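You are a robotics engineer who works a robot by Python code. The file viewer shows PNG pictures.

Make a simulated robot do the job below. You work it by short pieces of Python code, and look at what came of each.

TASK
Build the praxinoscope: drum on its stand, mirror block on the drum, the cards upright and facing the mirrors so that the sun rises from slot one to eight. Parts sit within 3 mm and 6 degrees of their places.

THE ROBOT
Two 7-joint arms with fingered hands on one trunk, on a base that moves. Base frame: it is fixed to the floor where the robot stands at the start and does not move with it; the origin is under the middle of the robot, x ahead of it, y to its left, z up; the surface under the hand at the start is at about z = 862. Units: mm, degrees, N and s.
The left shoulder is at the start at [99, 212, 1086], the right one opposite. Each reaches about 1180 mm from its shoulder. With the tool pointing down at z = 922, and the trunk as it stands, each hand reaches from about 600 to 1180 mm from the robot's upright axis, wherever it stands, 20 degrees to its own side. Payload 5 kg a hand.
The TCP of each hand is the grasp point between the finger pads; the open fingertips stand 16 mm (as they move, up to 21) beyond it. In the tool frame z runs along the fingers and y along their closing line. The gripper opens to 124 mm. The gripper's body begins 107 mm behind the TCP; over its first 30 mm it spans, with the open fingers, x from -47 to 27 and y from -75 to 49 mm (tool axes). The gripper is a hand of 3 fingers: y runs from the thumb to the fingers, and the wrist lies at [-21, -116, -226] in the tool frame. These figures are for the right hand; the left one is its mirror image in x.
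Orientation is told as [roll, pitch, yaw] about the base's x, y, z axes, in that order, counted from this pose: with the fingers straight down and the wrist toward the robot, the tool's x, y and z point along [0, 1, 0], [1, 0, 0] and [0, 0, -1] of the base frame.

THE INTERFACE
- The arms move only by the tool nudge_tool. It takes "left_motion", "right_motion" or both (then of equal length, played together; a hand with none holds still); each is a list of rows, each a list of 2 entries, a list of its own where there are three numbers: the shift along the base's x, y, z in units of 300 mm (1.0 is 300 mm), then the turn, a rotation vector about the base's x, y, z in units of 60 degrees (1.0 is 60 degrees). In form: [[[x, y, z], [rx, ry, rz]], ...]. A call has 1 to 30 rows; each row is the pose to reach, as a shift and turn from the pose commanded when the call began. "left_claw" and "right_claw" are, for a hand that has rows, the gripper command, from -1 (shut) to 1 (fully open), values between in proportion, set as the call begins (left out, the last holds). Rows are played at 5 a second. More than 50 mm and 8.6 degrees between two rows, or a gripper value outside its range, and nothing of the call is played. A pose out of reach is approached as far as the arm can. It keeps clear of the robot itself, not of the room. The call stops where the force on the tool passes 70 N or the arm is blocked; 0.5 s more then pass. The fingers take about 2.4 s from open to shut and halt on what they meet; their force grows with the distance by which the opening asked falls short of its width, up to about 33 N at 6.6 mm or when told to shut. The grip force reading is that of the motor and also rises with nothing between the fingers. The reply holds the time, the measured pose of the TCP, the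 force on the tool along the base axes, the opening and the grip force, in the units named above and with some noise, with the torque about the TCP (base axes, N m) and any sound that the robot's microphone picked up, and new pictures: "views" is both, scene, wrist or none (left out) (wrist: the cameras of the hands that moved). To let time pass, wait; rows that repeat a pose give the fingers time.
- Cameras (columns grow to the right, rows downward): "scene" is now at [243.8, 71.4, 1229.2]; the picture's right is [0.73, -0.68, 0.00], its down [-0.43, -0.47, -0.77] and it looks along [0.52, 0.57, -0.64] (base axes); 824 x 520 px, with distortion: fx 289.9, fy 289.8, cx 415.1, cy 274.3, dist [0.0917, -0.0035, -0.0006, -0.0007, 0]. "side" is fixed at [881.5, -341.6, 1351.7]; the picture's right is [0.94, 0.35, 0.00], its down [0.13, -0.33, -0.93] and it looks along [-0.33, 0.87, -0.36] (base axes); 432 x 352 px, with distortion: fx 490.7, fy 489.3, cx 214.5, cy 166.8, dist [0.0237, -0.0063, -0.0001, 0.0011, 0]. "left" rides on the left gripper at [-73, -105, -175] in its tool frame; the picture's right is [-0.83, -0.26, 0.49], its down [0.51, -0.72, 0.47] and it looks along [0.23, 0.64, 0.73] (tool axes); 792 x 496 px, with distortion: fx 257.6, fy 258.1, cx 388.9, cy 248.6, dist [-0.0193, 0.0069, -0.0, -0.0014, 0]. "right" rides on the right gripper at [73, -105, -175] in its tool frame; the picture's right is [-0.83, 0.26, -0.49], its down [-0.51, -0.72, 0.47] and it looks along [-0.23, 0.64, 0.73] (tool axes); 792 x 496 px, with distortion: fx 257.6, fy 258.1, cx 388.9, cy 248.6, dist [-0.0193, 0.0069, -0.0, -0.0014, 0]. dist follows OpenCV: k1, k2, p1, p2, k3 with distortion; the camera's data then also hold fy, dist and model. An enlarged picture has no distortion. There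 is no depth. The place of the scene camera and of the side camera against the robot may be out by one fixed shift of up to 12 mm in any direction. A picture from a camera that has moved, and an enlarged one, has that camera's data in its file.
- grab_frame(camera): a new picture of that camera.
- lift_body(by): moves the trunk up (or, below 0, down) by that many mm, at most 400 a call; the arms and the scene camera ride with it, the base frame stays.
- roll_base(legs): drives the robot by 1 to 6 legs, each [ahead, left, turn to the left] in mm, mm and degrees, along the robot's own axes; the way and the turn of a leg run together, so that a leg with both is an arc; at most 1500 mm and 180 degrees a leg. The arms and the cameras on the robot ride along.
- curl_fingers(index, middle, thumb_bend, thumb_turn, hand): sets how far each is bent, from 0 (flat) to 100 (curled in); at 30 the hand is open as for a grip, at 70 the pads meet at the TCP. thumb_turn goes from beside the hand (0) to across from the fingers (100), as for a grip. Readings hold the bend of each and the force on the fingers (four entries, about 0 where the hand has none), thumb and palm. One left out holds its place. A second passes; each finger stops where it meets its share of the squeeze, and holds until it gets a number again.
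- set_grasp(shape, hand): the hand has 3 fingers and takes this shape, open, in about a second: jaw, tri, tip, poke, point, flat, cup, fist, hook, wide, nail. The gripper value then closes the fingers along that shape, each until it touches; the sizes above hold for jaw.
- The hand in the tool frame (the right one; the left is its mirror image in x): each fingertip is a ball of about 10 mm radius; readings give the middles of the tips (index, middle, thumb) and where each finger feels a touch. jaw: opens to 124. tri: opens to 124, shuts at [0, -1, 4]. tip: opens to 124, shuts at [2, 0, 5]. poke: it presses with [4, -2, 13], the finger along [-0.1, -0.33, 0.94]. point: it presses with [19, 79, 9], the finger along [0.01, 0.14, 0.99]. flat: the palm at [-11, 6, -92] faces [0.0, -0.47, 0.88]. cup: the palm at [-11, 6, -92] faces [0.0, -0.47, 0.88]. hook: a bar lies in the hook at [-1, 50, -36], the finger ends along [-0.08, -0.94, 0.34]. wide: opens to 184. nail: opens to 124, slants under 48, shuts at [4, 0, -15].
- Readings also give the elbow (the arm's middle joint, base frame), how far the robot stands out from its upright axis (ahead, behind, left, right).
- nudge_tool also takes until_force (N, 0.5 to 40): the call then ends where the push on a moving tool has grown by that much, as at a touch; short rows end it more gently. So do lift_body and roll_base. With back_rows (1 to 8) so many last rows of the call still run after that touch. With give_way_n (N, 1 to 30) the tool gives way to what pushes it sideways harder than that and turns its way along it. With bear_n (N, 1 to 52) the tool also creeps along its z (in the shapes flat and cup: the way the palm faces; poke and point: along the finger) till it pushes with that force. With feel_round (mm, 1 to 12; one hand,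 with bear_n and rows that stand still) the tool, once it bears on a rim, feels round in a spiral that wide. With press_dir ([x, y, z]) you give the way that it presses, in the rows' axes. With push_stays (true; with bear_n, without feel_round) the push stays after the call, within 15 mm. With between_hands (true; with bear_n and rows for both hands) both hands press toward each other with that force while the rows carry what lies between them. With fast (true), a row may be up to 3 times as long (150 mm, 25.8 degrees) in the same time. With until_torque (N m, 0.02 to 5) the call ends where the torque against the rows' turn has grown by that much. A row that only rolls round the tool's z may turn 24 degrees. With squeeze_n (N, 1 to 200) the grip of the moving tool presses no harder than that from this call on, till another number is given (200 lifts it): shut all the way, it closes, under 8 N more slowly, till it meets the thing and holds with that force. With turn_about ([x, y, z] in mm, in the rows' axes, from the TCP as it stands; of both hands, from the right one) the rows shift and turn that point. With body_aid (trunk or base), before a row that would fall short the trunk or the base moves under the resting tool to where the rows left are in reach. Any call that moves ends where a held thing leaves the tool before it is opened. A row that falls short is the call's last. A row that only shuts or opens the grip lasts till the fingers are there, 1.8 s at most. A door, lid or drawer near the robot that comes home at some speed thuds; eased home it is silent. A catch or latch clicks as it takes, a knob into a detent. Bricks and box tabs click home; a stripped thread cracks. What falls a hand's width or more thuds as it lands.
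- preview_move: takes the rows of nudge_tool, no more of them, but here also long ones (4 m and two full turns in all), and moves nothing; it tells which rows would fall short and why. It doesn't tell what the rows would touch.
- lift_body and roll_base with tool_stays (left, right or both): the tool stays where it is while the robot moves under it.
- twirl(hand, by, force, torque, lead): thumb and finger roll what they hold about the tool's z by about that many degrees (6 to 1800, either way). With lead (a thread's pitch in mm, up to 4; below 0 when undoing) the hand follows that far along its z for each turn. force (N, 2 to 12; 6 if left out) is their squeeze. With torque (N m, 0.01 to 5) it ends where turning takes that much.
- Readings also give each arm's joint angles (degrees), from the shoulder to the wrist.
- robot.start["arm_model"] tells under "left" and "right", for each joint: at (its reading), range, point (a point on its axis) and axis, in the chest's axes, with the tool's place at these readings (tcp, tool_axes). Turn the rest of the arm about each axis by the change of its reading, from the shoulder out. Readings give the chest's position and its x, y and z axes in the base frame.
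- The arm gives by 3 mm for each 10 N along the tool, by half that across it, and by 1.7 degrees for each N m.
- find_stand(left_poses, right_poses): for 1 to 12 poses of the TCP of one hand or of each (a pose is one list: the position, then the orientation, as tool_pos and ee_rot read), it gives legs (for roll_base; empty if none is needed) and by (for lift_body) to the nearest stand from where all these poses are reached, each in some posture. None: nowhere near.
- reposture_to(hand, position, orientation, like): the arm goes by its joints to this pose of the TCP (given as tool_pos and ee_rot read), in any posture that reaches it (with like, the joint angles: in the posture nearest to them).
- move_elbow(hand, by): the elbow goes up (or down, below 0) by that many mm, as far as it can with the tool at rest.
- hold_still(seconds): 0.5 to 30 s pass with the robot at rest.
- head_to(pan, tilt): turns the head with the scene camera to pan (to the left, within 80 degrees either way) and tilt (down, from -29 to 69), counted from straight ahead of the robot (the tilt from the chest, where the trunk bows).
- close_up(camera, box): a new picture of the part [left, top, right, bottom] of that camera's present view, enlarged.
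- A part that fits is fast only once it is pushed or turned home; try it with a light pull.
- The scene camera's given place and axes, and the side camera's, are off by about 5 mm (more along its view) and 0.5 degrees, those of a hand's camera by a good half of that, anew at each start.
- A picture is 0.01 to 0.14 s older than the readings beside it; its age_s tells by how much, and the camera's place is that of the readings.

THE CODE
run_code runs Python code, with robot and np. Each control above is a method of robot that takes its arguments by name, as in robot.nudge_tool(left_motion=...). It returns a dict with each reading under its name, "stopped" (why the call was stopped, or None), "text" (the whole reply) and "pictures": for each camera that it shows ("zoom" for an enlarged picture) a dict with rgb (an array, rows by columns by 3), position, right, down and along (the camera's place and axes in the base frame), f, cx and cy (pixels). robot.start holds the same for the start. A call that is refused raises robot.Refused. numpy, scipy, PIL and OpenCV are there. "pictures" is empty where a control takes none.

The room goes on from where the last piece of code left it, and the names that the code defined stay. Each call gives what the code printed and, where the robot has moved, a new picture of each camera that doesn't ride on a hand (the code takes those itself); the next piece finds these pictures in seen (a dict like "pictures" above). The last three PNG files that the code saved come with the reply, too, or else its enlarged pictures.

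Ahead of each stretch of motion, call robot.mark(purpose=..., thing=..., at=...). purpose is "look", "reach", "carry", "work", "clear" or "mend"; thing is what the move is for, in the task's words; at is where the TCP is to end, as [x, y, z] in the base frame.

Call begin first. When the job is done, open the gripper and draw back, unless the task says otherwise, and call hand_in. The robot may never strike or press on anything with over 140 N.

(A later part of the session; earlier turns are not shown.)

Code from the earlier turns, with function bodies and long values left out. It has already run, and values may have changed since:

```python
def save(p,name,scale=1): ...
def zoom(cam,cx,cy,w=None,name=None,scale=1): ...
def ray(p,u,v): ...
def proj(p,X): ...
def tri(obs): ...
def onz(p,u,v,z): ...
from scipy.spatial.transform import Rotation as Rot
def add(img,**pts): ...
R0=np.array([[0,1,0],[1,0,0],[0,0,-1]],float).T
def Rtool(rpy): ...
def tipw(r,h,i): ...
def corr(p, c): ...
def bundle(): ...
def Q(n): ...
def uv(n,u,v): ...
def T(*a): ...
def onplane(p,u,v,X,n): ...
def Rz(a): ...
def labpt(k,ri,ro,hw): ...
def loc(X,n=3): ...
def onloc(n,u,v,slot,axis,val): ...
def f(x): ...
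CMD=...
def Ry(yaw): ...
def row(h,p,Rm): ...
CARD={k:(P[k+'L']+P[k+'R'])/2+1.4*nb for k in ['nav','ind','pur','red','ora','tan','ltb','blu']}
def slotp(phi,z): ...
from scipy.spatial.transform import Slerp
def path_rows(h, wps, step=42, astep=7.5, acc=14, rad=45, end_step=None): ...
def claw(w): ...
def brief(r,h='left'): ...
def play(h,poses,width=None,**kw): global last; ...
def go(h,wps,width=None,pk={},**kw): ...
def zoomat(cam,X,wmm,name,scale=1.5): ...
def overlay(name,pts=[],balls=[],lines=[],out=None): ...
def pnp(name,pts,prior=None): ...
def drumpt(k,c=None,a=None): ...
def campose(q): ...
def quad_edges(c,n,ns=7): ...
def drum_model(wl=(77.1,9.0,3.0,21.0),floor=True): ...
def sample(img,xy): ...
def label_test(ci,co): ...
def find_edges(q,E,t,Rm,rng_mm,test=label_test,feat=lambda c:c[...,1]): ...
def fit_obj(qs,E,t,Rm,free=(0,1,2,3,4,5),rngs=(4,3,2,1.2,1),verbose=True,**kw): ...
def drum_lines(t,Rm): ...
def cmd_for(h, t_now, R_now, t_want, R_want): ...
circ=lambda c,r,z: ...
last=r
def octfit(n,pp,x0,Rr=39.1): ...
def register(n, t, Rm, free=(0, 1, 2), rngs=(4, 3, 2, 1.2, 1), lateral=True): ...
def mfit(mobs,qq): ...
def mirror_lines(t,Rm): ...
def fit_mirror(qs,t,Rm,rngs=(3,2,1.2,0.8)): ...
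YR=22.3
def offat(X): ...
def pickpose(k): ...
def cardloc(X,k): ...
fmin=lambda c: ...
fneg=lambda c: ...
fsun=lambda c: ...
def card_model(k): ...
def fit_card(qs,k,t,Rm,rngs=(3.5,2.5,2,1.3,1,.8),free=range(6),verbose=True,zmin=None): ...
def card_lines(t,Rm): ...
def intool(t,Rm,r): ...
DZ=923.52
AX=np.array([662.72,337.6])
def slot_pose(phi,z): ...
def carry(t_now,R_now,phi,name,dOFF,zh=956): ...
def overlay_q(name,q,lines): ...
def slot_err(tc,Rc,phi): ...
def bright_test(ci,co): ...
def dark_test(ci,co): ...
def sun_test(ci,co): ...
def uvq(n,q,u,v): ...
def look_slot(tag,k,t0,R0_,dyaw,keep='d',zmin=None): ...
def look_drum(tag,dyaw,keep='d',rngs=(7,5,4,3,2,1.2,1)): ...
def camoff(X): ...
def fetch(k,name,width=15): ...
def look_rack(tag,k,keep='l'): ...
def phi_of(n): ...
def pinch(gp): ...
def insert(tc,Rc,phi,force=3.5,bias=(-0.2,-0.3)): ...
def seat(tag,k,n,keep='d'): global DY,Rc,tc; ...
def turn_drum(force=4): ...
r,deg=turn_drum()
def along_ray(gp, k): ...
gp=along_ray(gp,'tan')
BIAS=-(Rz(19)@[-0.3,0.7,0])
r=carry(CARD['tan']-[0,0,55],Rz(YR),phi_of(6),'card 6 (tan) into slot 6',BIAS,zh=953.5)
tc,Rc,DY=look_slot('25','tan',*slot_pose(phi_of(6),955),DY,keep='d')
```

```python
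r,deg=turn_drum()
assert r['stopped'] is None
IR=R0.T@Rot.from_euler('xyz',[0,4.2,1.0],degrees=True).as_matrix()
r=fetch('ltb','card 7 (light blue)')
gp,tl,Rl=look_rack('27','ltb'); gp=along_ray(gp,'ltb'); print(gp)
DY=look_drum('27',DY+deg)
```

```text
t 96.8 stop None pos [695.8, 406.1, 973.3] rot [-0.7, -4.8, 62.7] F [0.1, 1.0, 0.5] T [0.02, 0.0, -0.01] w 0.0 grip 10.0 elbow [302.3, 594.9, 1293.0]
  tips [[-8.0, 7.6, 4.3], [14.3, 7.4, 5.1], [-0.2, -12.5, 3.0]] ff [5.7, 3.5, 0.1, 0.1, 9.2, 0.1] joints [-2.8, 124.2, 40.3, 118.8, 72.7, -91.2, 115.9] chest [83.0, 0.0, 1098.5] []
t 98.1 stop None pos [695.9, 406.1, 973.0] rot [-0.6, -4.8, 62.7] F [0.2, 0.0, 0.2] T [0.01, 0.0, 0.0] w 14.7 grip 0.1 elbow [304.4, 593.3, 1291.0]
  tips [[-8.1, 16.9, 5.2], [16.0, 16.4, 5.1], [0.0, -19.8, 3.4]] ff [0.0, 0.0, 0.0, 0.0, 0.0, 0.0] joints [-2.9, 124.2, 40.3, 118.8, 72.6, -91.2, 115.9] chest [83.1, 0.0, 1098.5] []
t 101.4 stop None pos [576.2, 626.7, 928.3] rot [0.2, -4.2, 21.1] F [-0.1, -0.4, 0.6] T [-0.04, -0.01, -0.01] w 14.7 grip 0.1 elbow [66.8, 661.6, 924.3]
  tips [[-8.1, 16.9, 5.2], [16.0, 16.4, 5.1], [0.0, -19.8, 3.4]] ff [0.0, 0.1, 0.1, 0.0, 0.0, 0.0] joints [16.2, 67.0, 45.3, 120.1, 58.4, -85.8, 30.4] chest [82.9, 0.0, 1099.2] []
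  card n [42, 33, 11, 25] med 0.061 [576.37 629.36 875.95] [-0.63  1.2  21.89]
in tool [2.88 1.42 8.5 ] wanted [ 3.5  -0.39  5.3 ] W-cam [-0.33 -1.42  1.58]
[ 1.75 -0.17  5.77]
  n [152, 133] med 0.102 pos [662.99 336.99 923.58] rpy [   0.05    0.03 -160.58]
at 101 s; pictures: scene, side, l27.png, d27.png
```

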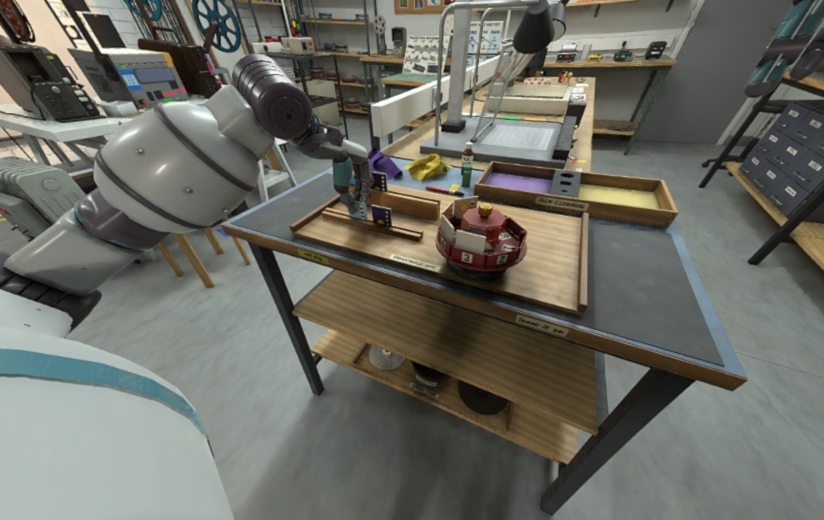

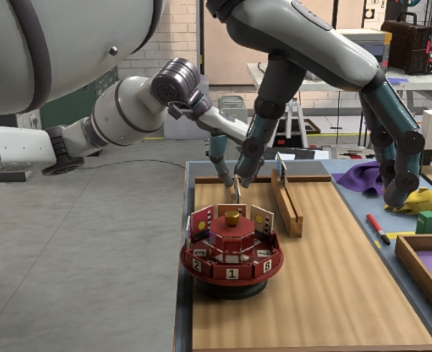

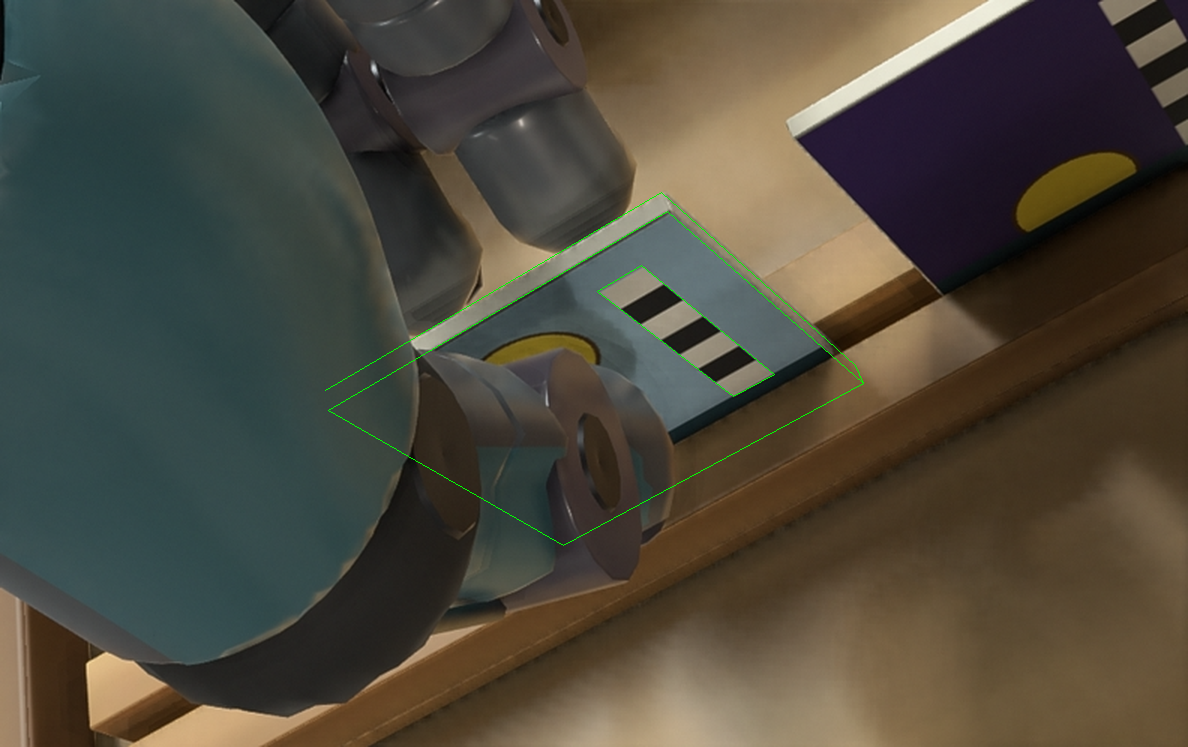

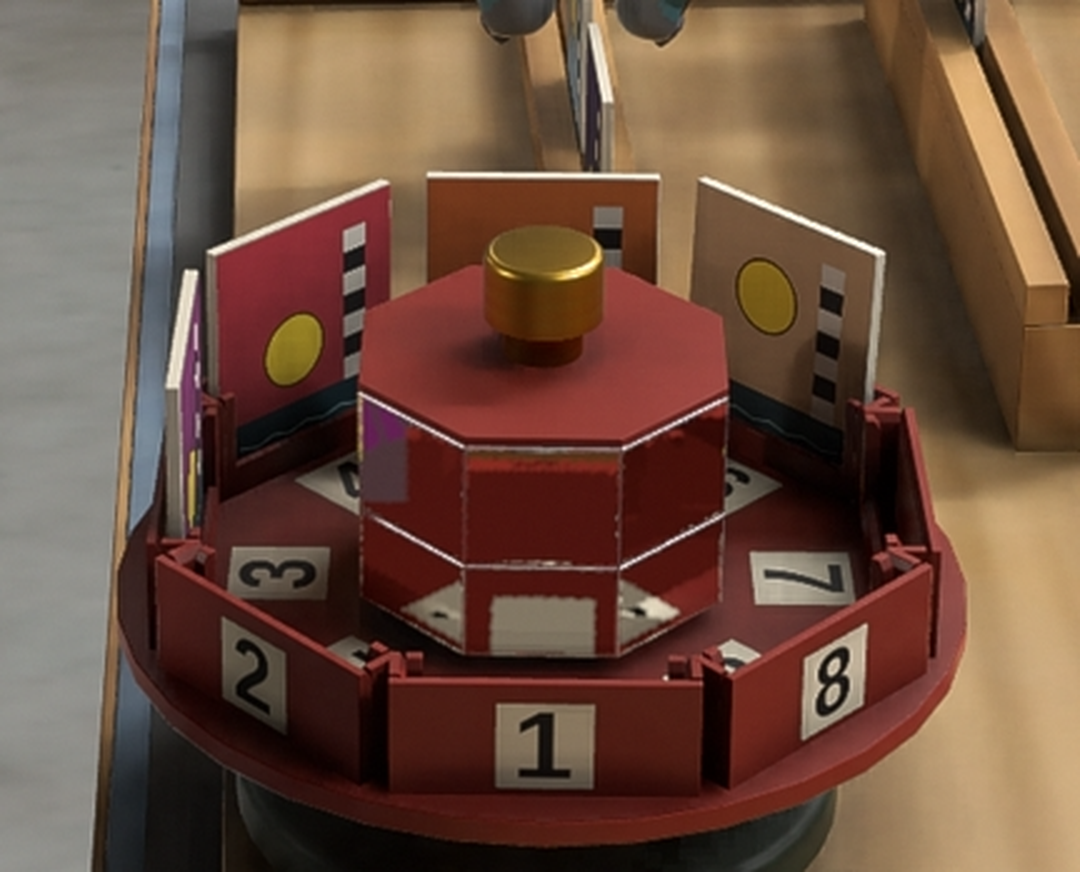

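```python
r=pinch(gp)
BIAS=-(Rz(19)@[-1.2,0.7,0])
r=carry(CARD['ltb']-[0,0,55],Rz(YR),phi_of(7),'card 7 (light blue) into slot 7',BIAS,zh=953.5)
tc,Rc,DY=look_slot('28','ltb',*slot_pose(phi_of(7),954.5),DY,keep='d'); e,a=slot_err(tc,Rc,phi_of(7))
```

```text
t 102.5 stop None pos [576.2, 626.9, 928.2] rot [0.2, -4.2, 21.1] F [0.1, -0.3, 0.5] T [0.02, 0.0, 0.03] w 0.6 grip 10.1 elbow [66.8, 661.6, 924.3]
  tips [[-8.1, 7.5, 4.9], [15.8, 7.3, 5.6], [0.0, -10.9, 3.1]] ff [4.5, 2.0, 0.1, 0.0, 6.4, 0.0] joints [16.2, 67.0, 45.3, 120.1, 58.4, -85.8, 30.4] chest [83.0, 0.1, 1099.2] []
t 106.8 stop None pos [731.5, 360.8, 1004.5] rot [-0.1, -4.1, 18.6] F [0.4, 0.2, 0.3] T [0.02, 0.03, -0.03] w 0.5 grip 10.0 elbow [261.1, 620.4, 1276.5]
  tips [[-9.7, 6.7, 5.5], [14.9, 7.9, 5.1], [0.0, -10.9, 3.1]] ff [5.4, 3.0, 0.0, 0.0, 8.4, 0.1] joints [1.6, 118.4, 40.6, 118.4, 71.7, -65.8, 74.8] chest [83.3, 0.1, 1097.3] []
  n [143, 64] med 0.096 pos [662.99 337.37 923.45] rpy [   0.05    0.06 -160.64]
  n [144] med 0.1 pos [663.44 335.87 924.42] rpy [   0.      0.   -160.64]
  n [66] med 0.059 pos [660.91 336.03 925.24] rpy [   0.      0.   -160.64]
  n [74] med 0.055 pos [662.36 338.27 925.25] rpy [   0.      0.   -160.48]
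  card n [37, 30, 0, 25] med 0.043 [730.18 359.09 956.33] [-1.14  0.29 18.56]
  card n [0, 0, 0, 73, 41, 36, 0, 14] med 0.07 [731.04 360.04 954.46] [-0.91  0.51 18.89]
  card n [0, 0, 0, 75, 41, 36, 0, 14, 38, 30, 0, 22] med 0.083 [730.93 359.97 954.43] [-1.08  0.64 18.88]
bottom edge: radial, along, height [-0.23 -1.31 30.91]  roll, lean, yaw [-1.08  0.64 -0.48]
at 107 s; pictures: scene, side, d28.png
```

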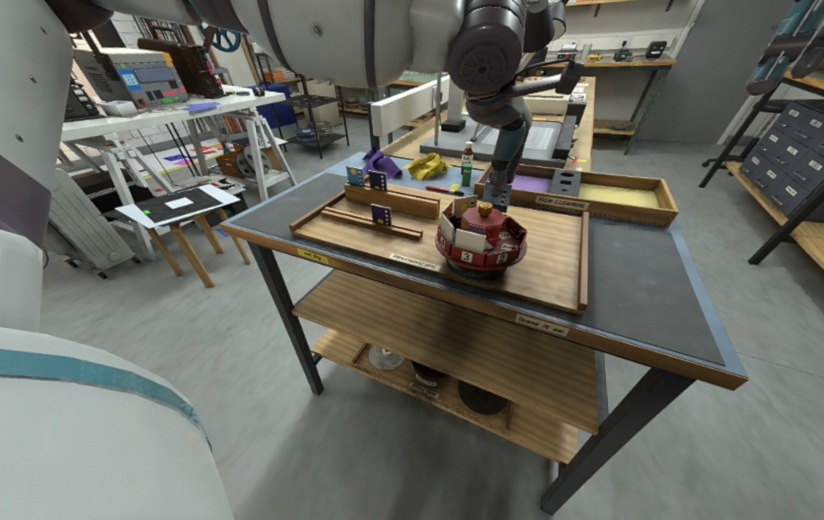

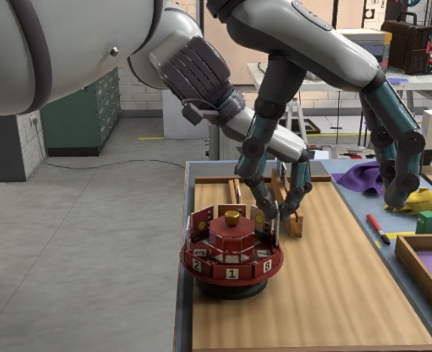

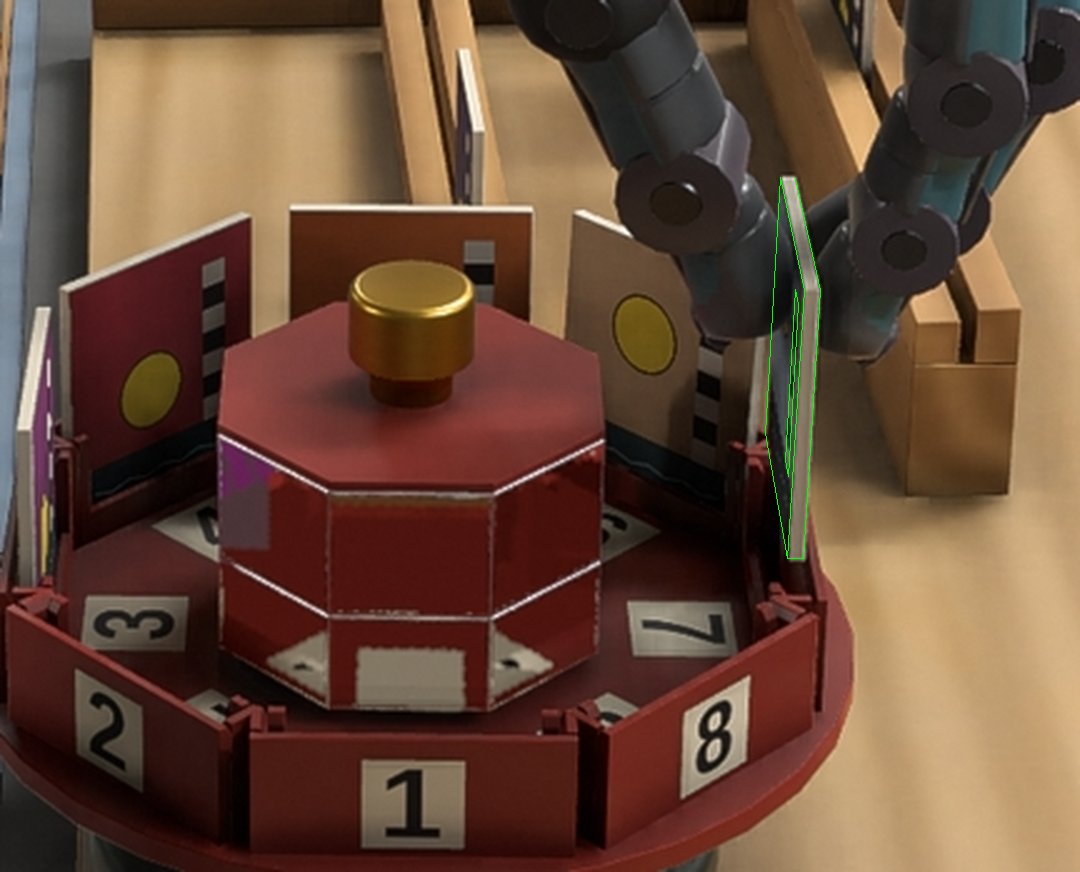

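```python
insert.__defaults__=(3.5,(-0.1,0.0))
e,a=seat('29','ltb',7)
```

```text
t 109.6 stop None pos [731.3, 360.7, 972.9] rot [1.2, -4.8, 18.4] F [1.0, 0.2, 1.8] T [0.0, -0.01, -0.01] w 0.0 grip 10.0 elbow [270.4, 621.4, 1267.7]
  tips [[-9.3, 8.4, 5.4], [14.9, 7.9, 5.1], [-1.6, -10.9, 2.9]] ff [6.0, 3.3, 0.0, 0.0, 9.3, 0.0] joints [-0.5, 118.7, 39.1, 119.8, 67.2, -64.8, 77.9] chest [83.0, 0.1, 1097.4] []
  n [136, 69] med 0.111 pos [662.89 337.36 923.61] rpy [   0.11   -0.8  -160.77]
  n [133] med 0.215 pos [665.04 331.55 927.85] rpy [   0.      0.   -160.77]
  n [66] med 0.202 pos [661.55 336.4  924.84] rpy [   0.      0.   -160.77]
  n [64] med 0.072 pos [662.19 339.25 924.86] rpy [   0.      0.   -160.65]
  card n [0, 0, 0, 60, 7, 14, 0, 14, 9, 18, 0, 16] med 0.079 [731.36 361.15 923.32] [-0.16 -0.86 19.47]
bottom edge: radial, along, height [ 0.56 -0.37 -0.2 ]  roll, lean, yaw [-0.16 -0.86  0.24]
at 110 s; pictures: scene, side, d29.png
```

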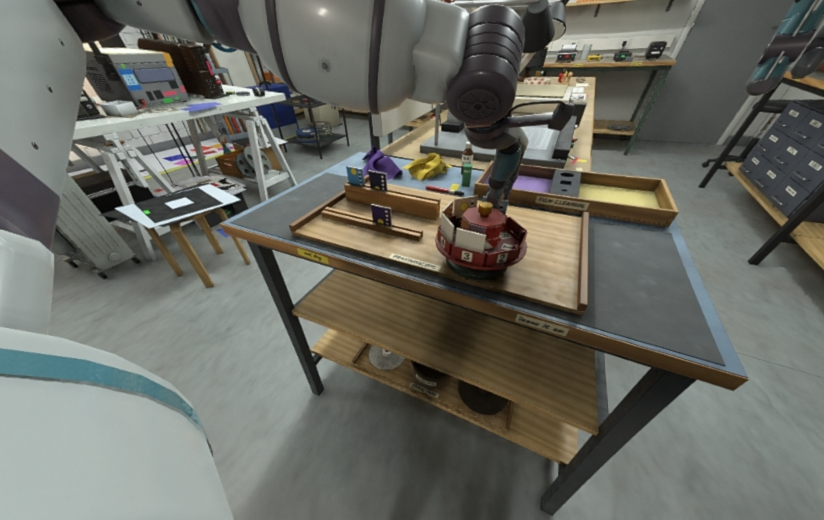

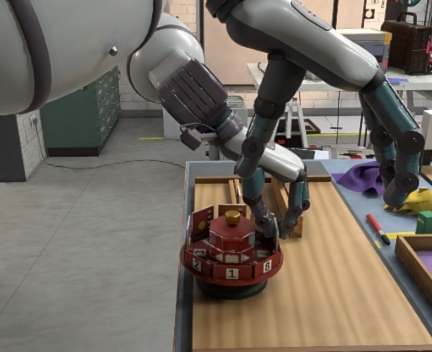

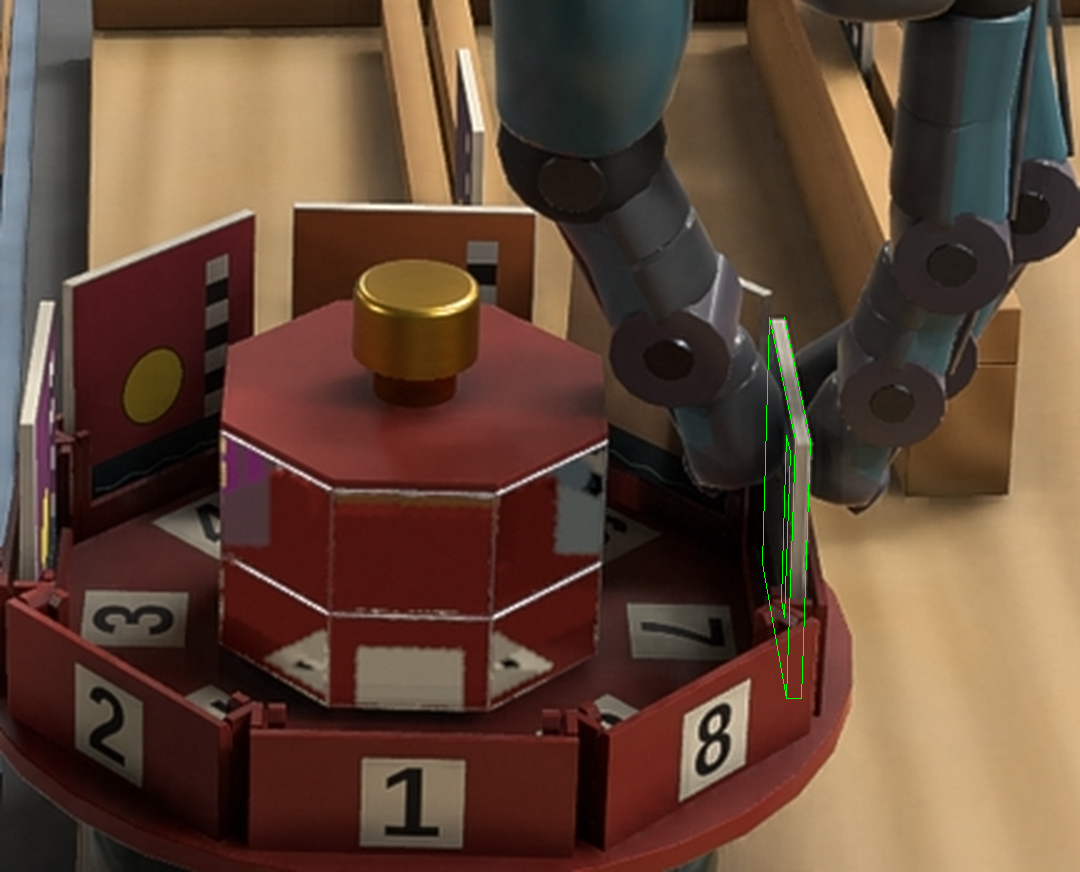

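```python
r,deg=turn_drum()
assert r['stopped'] is None
r=fetch('blu','card 8 (blue)')
gp,tl,Rl=look_rack('30','blu'); gp=along_ray(gp,'blu'); print(gp)
DY=look_drum('30',DY+deg)
```

```text
t 112.7 stop None pos [694.5, 405.5, 971.4] rot [1.1, -5.0, 63.7] F [0.5, -0.2, 2.3] T [0.02, 0.0, 0.01] w 0.0 grip 10.3 elbow [309.8, 582.7, 1305.8]
  tips [[-9.3, 8.4, 5.4], [14.9, 7.9, 5.1], [-1.6, -10.9, 2.9]] ff [5.7, 3.6, 0.0, 0.0, 9.6, 0.0] joints [-1.9, 126.7, 38.2, 117.9, 74.8, -90.9, 116.6] chest [83.0, -0.0, 1097.8] []
t 114.1 stop None pos [694.6, 405.6, 971.0] rot [1.2, -5.1, 63.7] F [-0.5, -0.1, 0.0] T [-0.01, -0.02, 0.01] w 13.6 grip 0.1 elbow [309.8, 582.7, 1305.8]
  tips [[-8.5, 17.0, 4.8], [14.3, 16.6, 6.3], [0.1, -17.8, 3.7]] ff [0.0, 0.1, 0.1, 0.0, 0.0, 0.0] joints [-1.9, 126.8, 38.2, 117.9, 74.8, -90.9, 116.6] chest [83.1, 0.1, 1097.7] []
t 117.7 stop None pos [648.7, 727.0, 957.8] rot [0.0, -4.1, 21.3] F [0.5, 0.2, 0.4] T [0.0, 0.02, 0.02] w 13.6 grip 0.1 elbow [108.7, 683.8, 1007.8]
  tips [[-8.5, 17.0, 4.8], [14.3, 16.6, 6.3], [0.1, -17.8, 3.7]] ff [0.0, 0.0, 0.1, 0.1, 0.0, 0.1] joints [21.4, 78.6, 36.8, 99.7, 65.8, -75.1, 23.1] chest [83.2, 0.1, 1097.3] []
  card n [45, 33, 11, 27] med 0.049 [647.65 731.01 907.23] [-0.51  0.86 22.02]
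in tool [4.51 0.66 6.64] wanted [ 3.5  -0.39  5.3 ] W-cam [ 0.62 -0.97  0.26]
[ 3.94 -0.11  5.31]
  n [123, 89] med 0.148 pos [662.85 336.99 923.53] rpy [   0.01   -0.   -116.76]
at 118 s; pictures: scene, side, l30.png, d30.png
```

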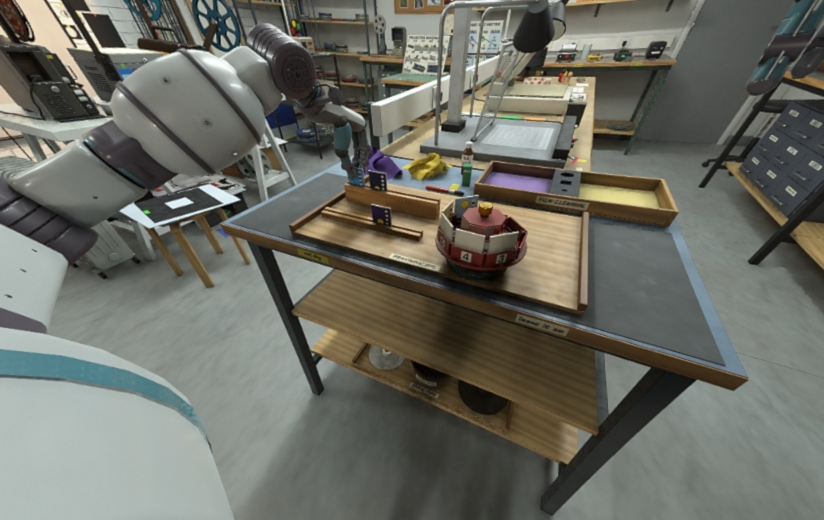

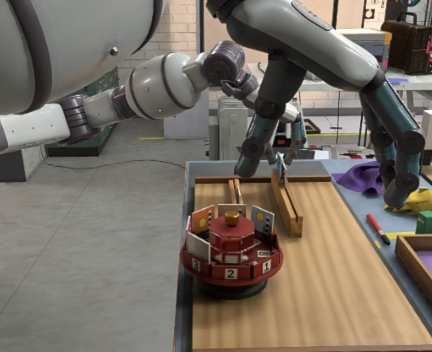

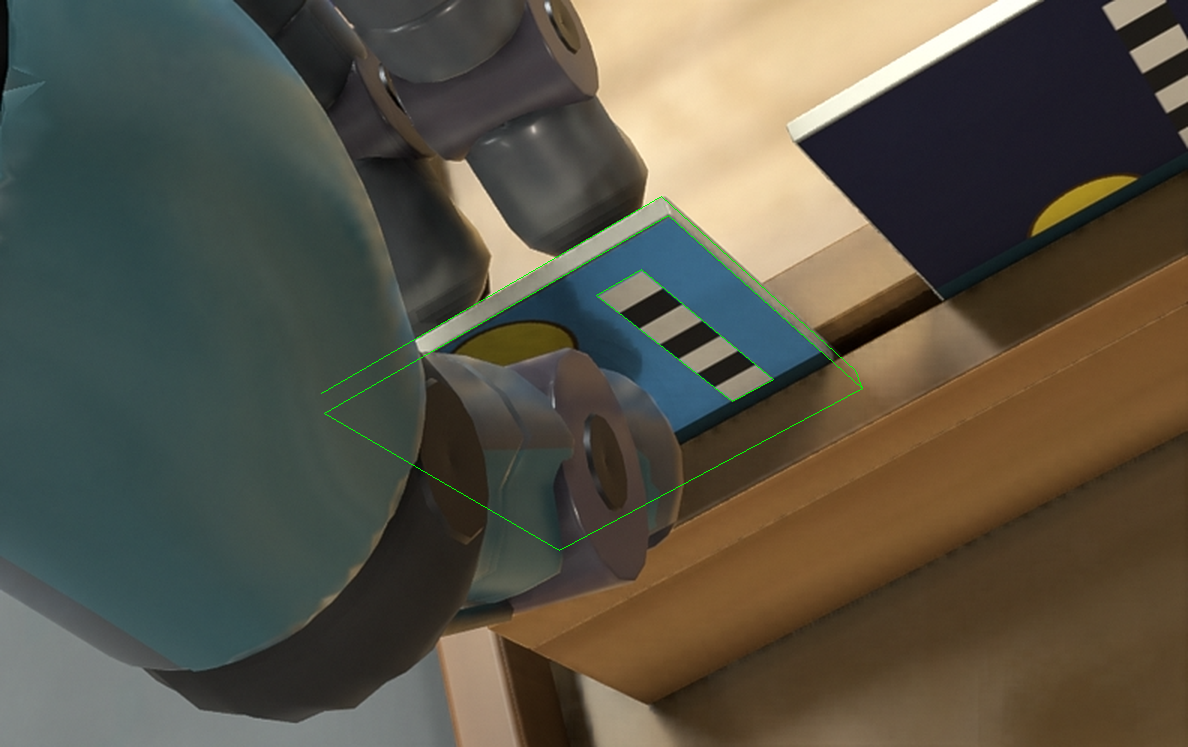

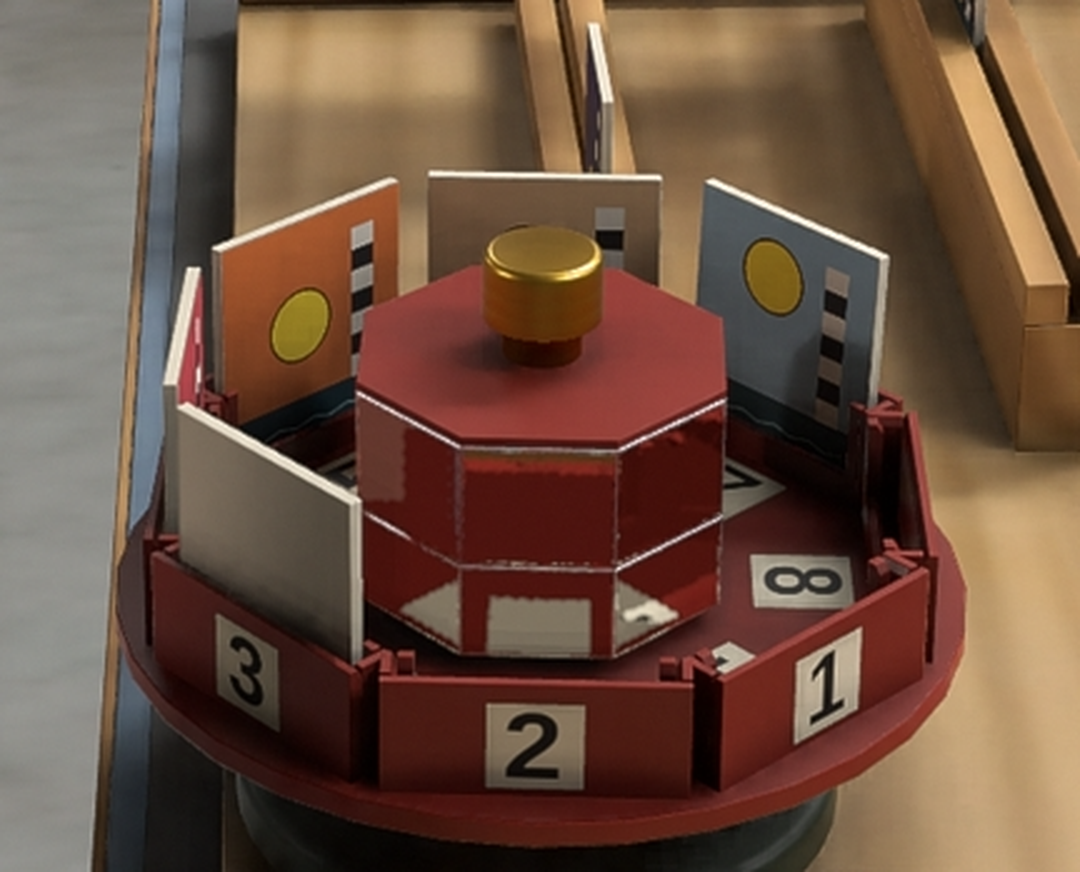

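```python
def carry(t_now,R_now,phi,name,dOFF,zh=956,r1=55):
    p,Rm=CMD['left']; tw,Rw=slot_pose(phi,zh)
    dR=Rw@R_now.T; pe=tw+dR@(p+offat(p)-t_now)-offat(tw)+dOFF; Re=dR@Rm
    robot.mark(purpose='carry',thing=name,at=[float(pe[0]),float(pe[1]),float(pe[2]-zh+DZ)])
    top=1056
    return go('left',[(p+[0,0,22],Rm,1),(np.r_[p[:2],top],Rm,r1),(np.r_[pe[:2],top],Re,24),(pe,Re)],pk=dict(step=38,acc=6,end_step=3))
def turn_drum(force=4):
    p,Rm=CMD['left']; rd=np.array(last['left_tool_pos'])
    cur=[phi_of(n) for n in range(1,9)]; cur=cur[int(np.argmin(np.abs(np.array(cur)-19)))]
    deg=45+float(np.clip(19.3-cur,-2,2))
    up=float(np.clip(0.45*last['left_wrist_force'][2],0,1.2))
    c=np.r_[AX,0]-np.array([2.2,-1.9,0])+0.5*np.r_[(p-rd)[:2],0]
    fr=np.cumsum([1.2,2.6,3.8,4.5,4.7,4.7,4.7,4.7,4.5,3.8,2.8,1.9,1.1]); fr=fr/fr[-1]
    rows=[(c+Rz(deg*f)@(p-c)+[0,0,up+0.4*f],Rz(deg*f)@Rm) for f in fr]
    robot.mark(purpose='work',thing='drum, turned to bring the next slot round',at=[float(x) for x in rows[-1][0]])
    return play('left',rows,until_force=force),deg
r=pinch(gp)
BIAS=-(Rz(19)@[-1.3,0.3,0])
r=carry(CARD['blu']-[0,0,55],Rz(YR),phi_of(8),'card 8 (blue) into slot 8',BIAS,zh=953.5,r1=42)
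tc,Rc,DY=look_slot('31','blu',*slot_pose(phi_of(8),954.5),DY,keep='d'); e,a=slot_err(tc,Rc,phi_of(8))
```

```text
t 118.8 stop None pos [648.8, 726.9, 957.9] rot [0.0, -4.1, 21.4] F [-0.3, 0.7, 1.2] T [0.0, 0.03, -0.02] w 0.0 grip 10.3 elbow [108.7, 683.8, 1007.8]
  tips [[-7.8, 7.5, 4.6], [14.5, 7.8, 3.5], [-0.4, -11.1, 2.9]] ff [5.4, 2.1, 0.1, 0.1, 7.8, 0.0] joints [21.4, 78.6, 36.8, 99.7, 65.8, -75.1, 23.2] chest [83.3, 0.2, 1097.3] []
t 123.2 stop None pos [733.0, 359.3, 1003.2] rot [0.0, -4.5, 17.5] F [1.3, -0.1, -0.3] T [0.03, 0.01, -0.01] w 0.0 grip 9.9 elbow [262.6, 614.7, 1287.4]
  tips [[-9.4, 8.4, 5.1], [16.2, 7.7, 4.7], [-0.4, -11.1, 2.9]] ff [6.0, 2.9, 0.0, 0.0, 9.1, 0.1] joints [3.7, 119.6, 37.3, 118.5, 71.8, -63.1, 74.8] chest [82.2, 0.2, 1098.4] []
  n [115, 40] med 0.09 pos [662.85 337.42 923.35] rpy [  -0.07    0.04 -116.87]
  n [115] med 0.176 pos [664.43 332.37 926.71] rpy [   0.      0.   -116.87]
  n [41] med 0.059 pos [659.11 334.26 926.75] rpy [   0.      0.   -116.87]
  n [63] med 0.054 pos [662.45 338.17 923.65] rpy [   0.      0.   -116.67]
  card n [40, 31, 0, 34] med 0.036 [732.37 360.23 954.42] [-1.48  0.25 16.62]
  card n [0, 0, 0, 76, 41, 36, 3, 13] med 0.068 [732.53 360.56 954.54] [-0.9  -0.08 16.96]
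  card n [0, 0, 0, 76, 41, 36, 3, 13, 40, 31, 0, 30] med 0.067 [732.44 360.41 954.47] [-1.23  0.06 16.92]
bottom edge: radial, along, height [ 1.36  0.17 30.94]  roll, lean, yaw [-1.23  0.06 -1.21]
at 123 s; pictures: scene, side, d31.png
```

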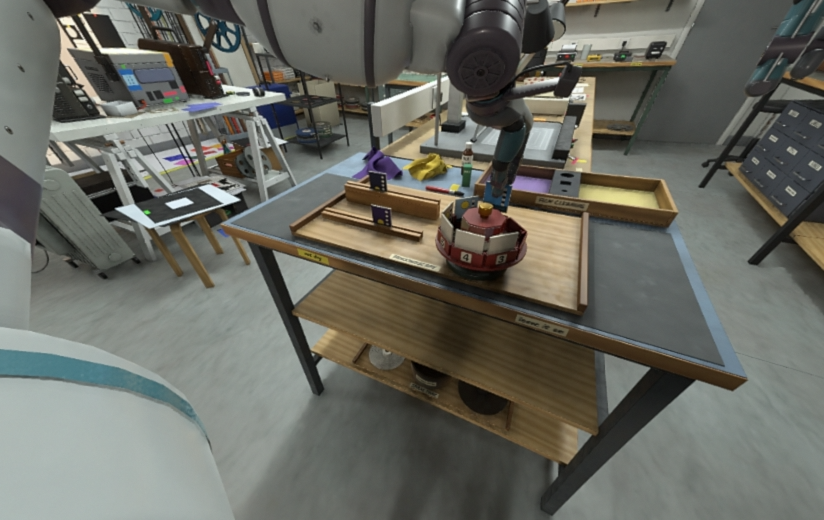

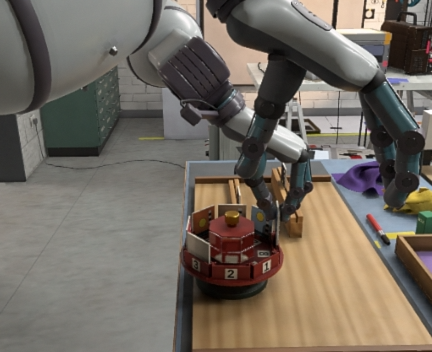

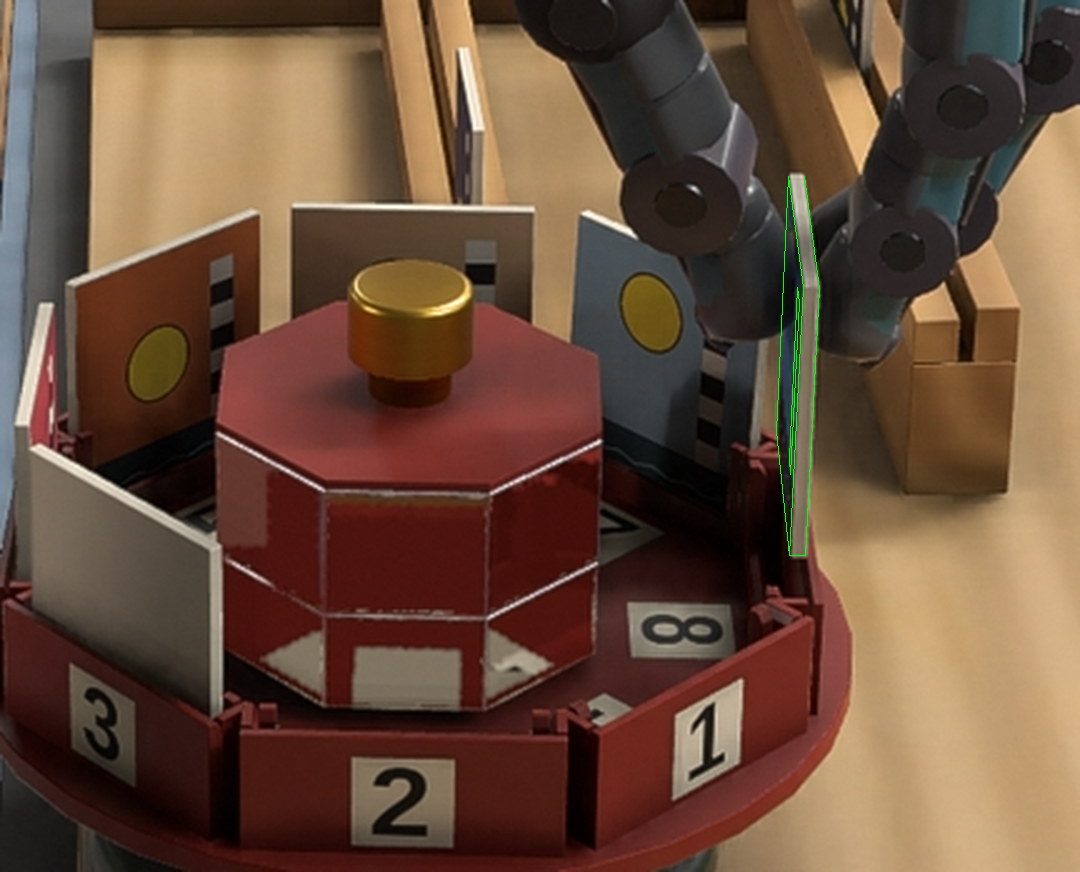

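```python
def insert(tc,Rc,phi,force=3.5,bias=(0.0,0.0)):
    h=tc[2]-0.75-DZ
    tw,Rw=slot_pose(phi,tc[2]); tw=tw+Rw@[bias[0],bias[1],0]
    pw,Rw=cmd_for('left',tc,Rc,tw,Rw)
    p,Rm=CMD['left']; sl=Slerp([0,1],Rot.from_matrix([Rm,Rw])); gap=h-24
    zs=[0.12*gap,0.32*gap,0.55*gap,0.8*gap]+list(gap+np.array([1.2,4.5,9,13.5,18,21,23,24.2,24.9])); fs=[.35,.75,1]+[1]*20
    rows=[(p+(pw-p)*f+[0,0,-z],sl(f).as_matrix()) for f,z in zip(fs,zs)]
    return play('left',rows,until_force=force)
e,a=seat('32','blu',8)
```

```text
t 126.0 stop None pos [732.0, 358.0, 971.9] rot [1.3, -4.5, 18.2] F [0.8, 0.6, 0.5] T [0.0, -0.01, -0.03] w 0.0 grip 10.0 elbow [271.6, 617.0, 1284.7]
  tips [[-9.4, 8.4, 5.1], [16.2, 7.7, 4.7], [-0.4, -11.1, 2.9]] ff [6.9, 3.1, 0.0, 0.0, 9.6, 0.0] joints [1.5, 120.6, 36.1, 119.6, 68.4, -62.8, 78.4] chest [82.0, 0.2, 1098.5] []
  n [103, 39] med 0.091 pos [662.78 337.42 923.37] rpy [  -0.22   -0.1  -116.87]
  n [103] med 0.121 pos [664.99 330.85 927.83] rpy [   0.      0.   -116.87]
  n [41] med 0.021 pos [661.76 336.59 924.77] rpy [   0.      0.   -116.87]
  n [57] med 0.067 pos [661.18 339.   926.1 ] rpy [   0.     0.  -116.8]
  card n [0, 0, 0, 61, 11, 13, 0, 14, 13, 22, 0, 29] med 0.071 [731.59 359.52 923.67] [-0.05 -0.38 18.  ]
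bottom edge: radial, along, height [ 0.27 -0.6   0.15]  roll, lean, yaw [-0.05 -0.38 -0.14]
at 126 s; pictures: scene, side, d32.png
```

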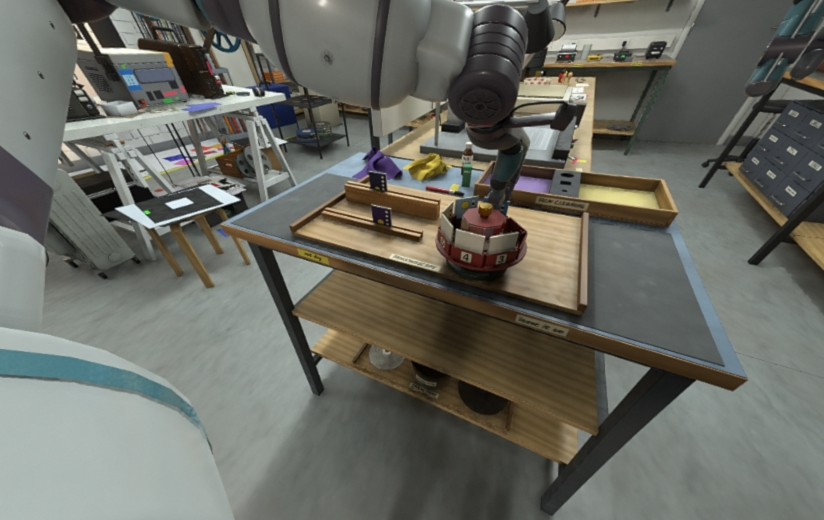

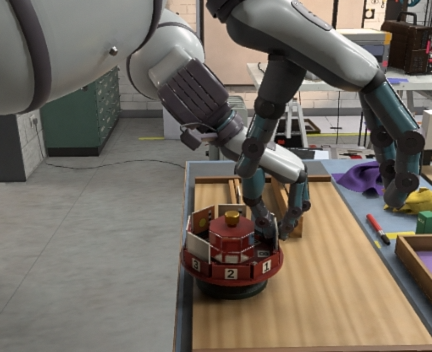

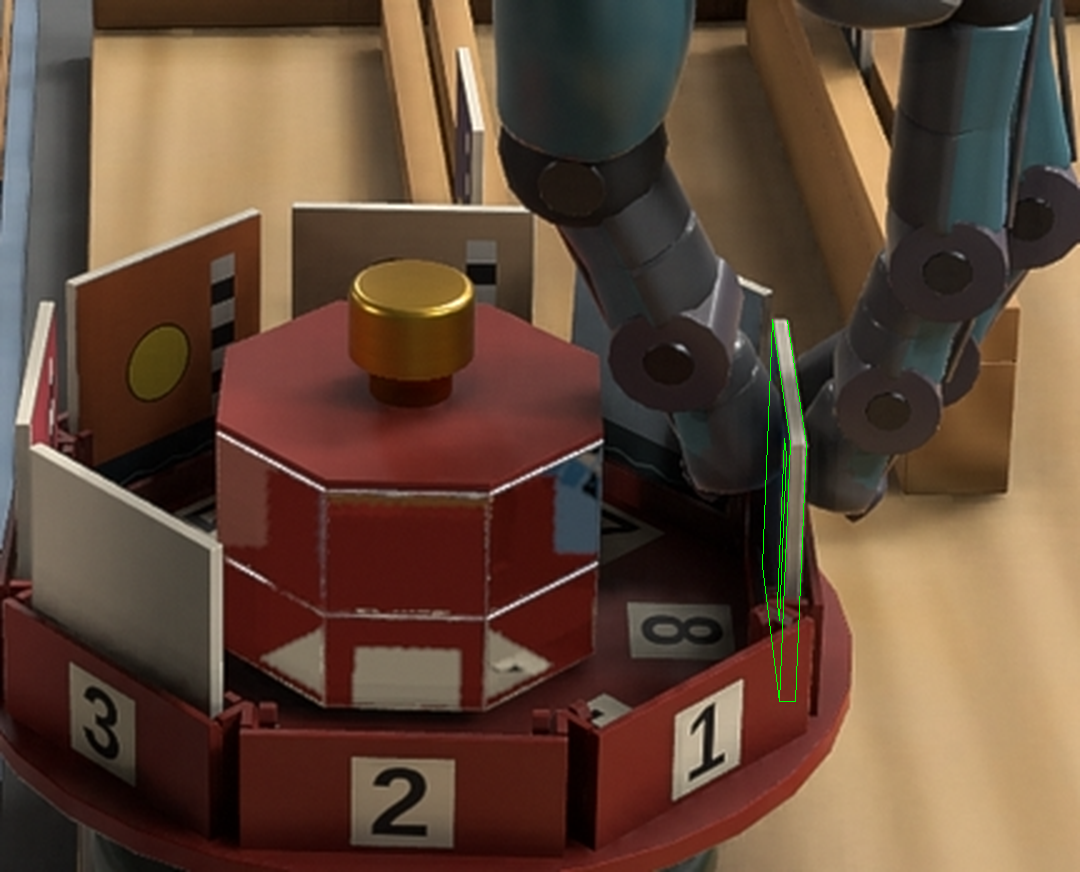

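```python
r,deg=turn_drum()
assert r['stopped'] is None
IR=R0.T@Rot.from_euler('xyz',[0,4.3,0.5],degrees=True).as_matrix()
r=fetch('nav','card 1 (navy)')
gp,tl,Rl=look_rack('33','nav'); gp=along_ray(gp,'nav'); print(gp)
DY=look_drum('33',DY+deg)
```

```text
t 129.2 stop None pos [696.7, 403.7, 972.6] rot [1.2, -4.2, 64.3] F [-0.9, -1.0, 1.1] T [-0.01, -0.01, 0.0] w 0.0 grip 10.0 elbow [311.2, 574.6, 1323.3]
  tips [[-9.4, 8.4, 5.1], [16.0, 9.4, 5.6], [-0.4, -11.1, 2.9]] ff [6.5, 3.2, 0.1, 0.0, 10.1, 0.0] joints [0.0, 128.6, 35.4, 117.2, 77.0, -88.9, 117.3] chest [81.9, 0.2, 1098.3] []
t 130.4 stop None pos [696.7, 403.7, 972.6] rot [1.3, -4.3, 64.4] F [0.8, 0.5, 0.4] T [0.02, -0.01, 0.0] w 14.3 grip 0.0 elbow [311.2, 574.6, 1323.3]
  tips [[-9.4, 16.9, 5.2], [16.1, 17.1, 5.4], [0.0, -18.4, 3.6]] ff [0.1, 0.0, 0.1, 0.1, 0.0, 0.0] joints [0.0, 128.7, 35.3, 117.3, 77.0, -88.9, 117.2] chest [82.1, 0.2, 1098.3] []
t 134.0 stop None pos [674.9, 665.5, 957.1] rot [0.1, -4.2, 22.0] F [0.1, -0.2, -0.2] T [0.01, -0.03, -0.04] w 14.4 grip 0.1 elbow [122.2, 689.3, 1046.9]
  tips [[-9.4, 16.9, 5.2], [16.1, 17.1, 5.4], [-0.4, -16.8, 5.2]] ff [0.0, 0.0, 0.0, 0.0, 0.0, 0.0] joints [24.4, 83.8, 27.9, 104.5, 65.1, -72.5, 34.0] chest [82.0, 0.1, 1098.5] []
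  card n [45, 18, 2, 29] med 0.033 [671.11 668.48 907.65] [-0.39  0.57 21.79]
in tool [ 4.47 -2.35  5.3 ] wanted [ 3.5  -0.39  5.3 ] W-cam [ 2.44  0.14 -0.12]
[ 4.16 -2.77  4.57]
  n [125, 91] med 0.132 pos [663.   337.38 923.65] rpy [  0.01   0.01 -71.22]
at 134 s; pictures: scene, side, l33.png, d33.png
```

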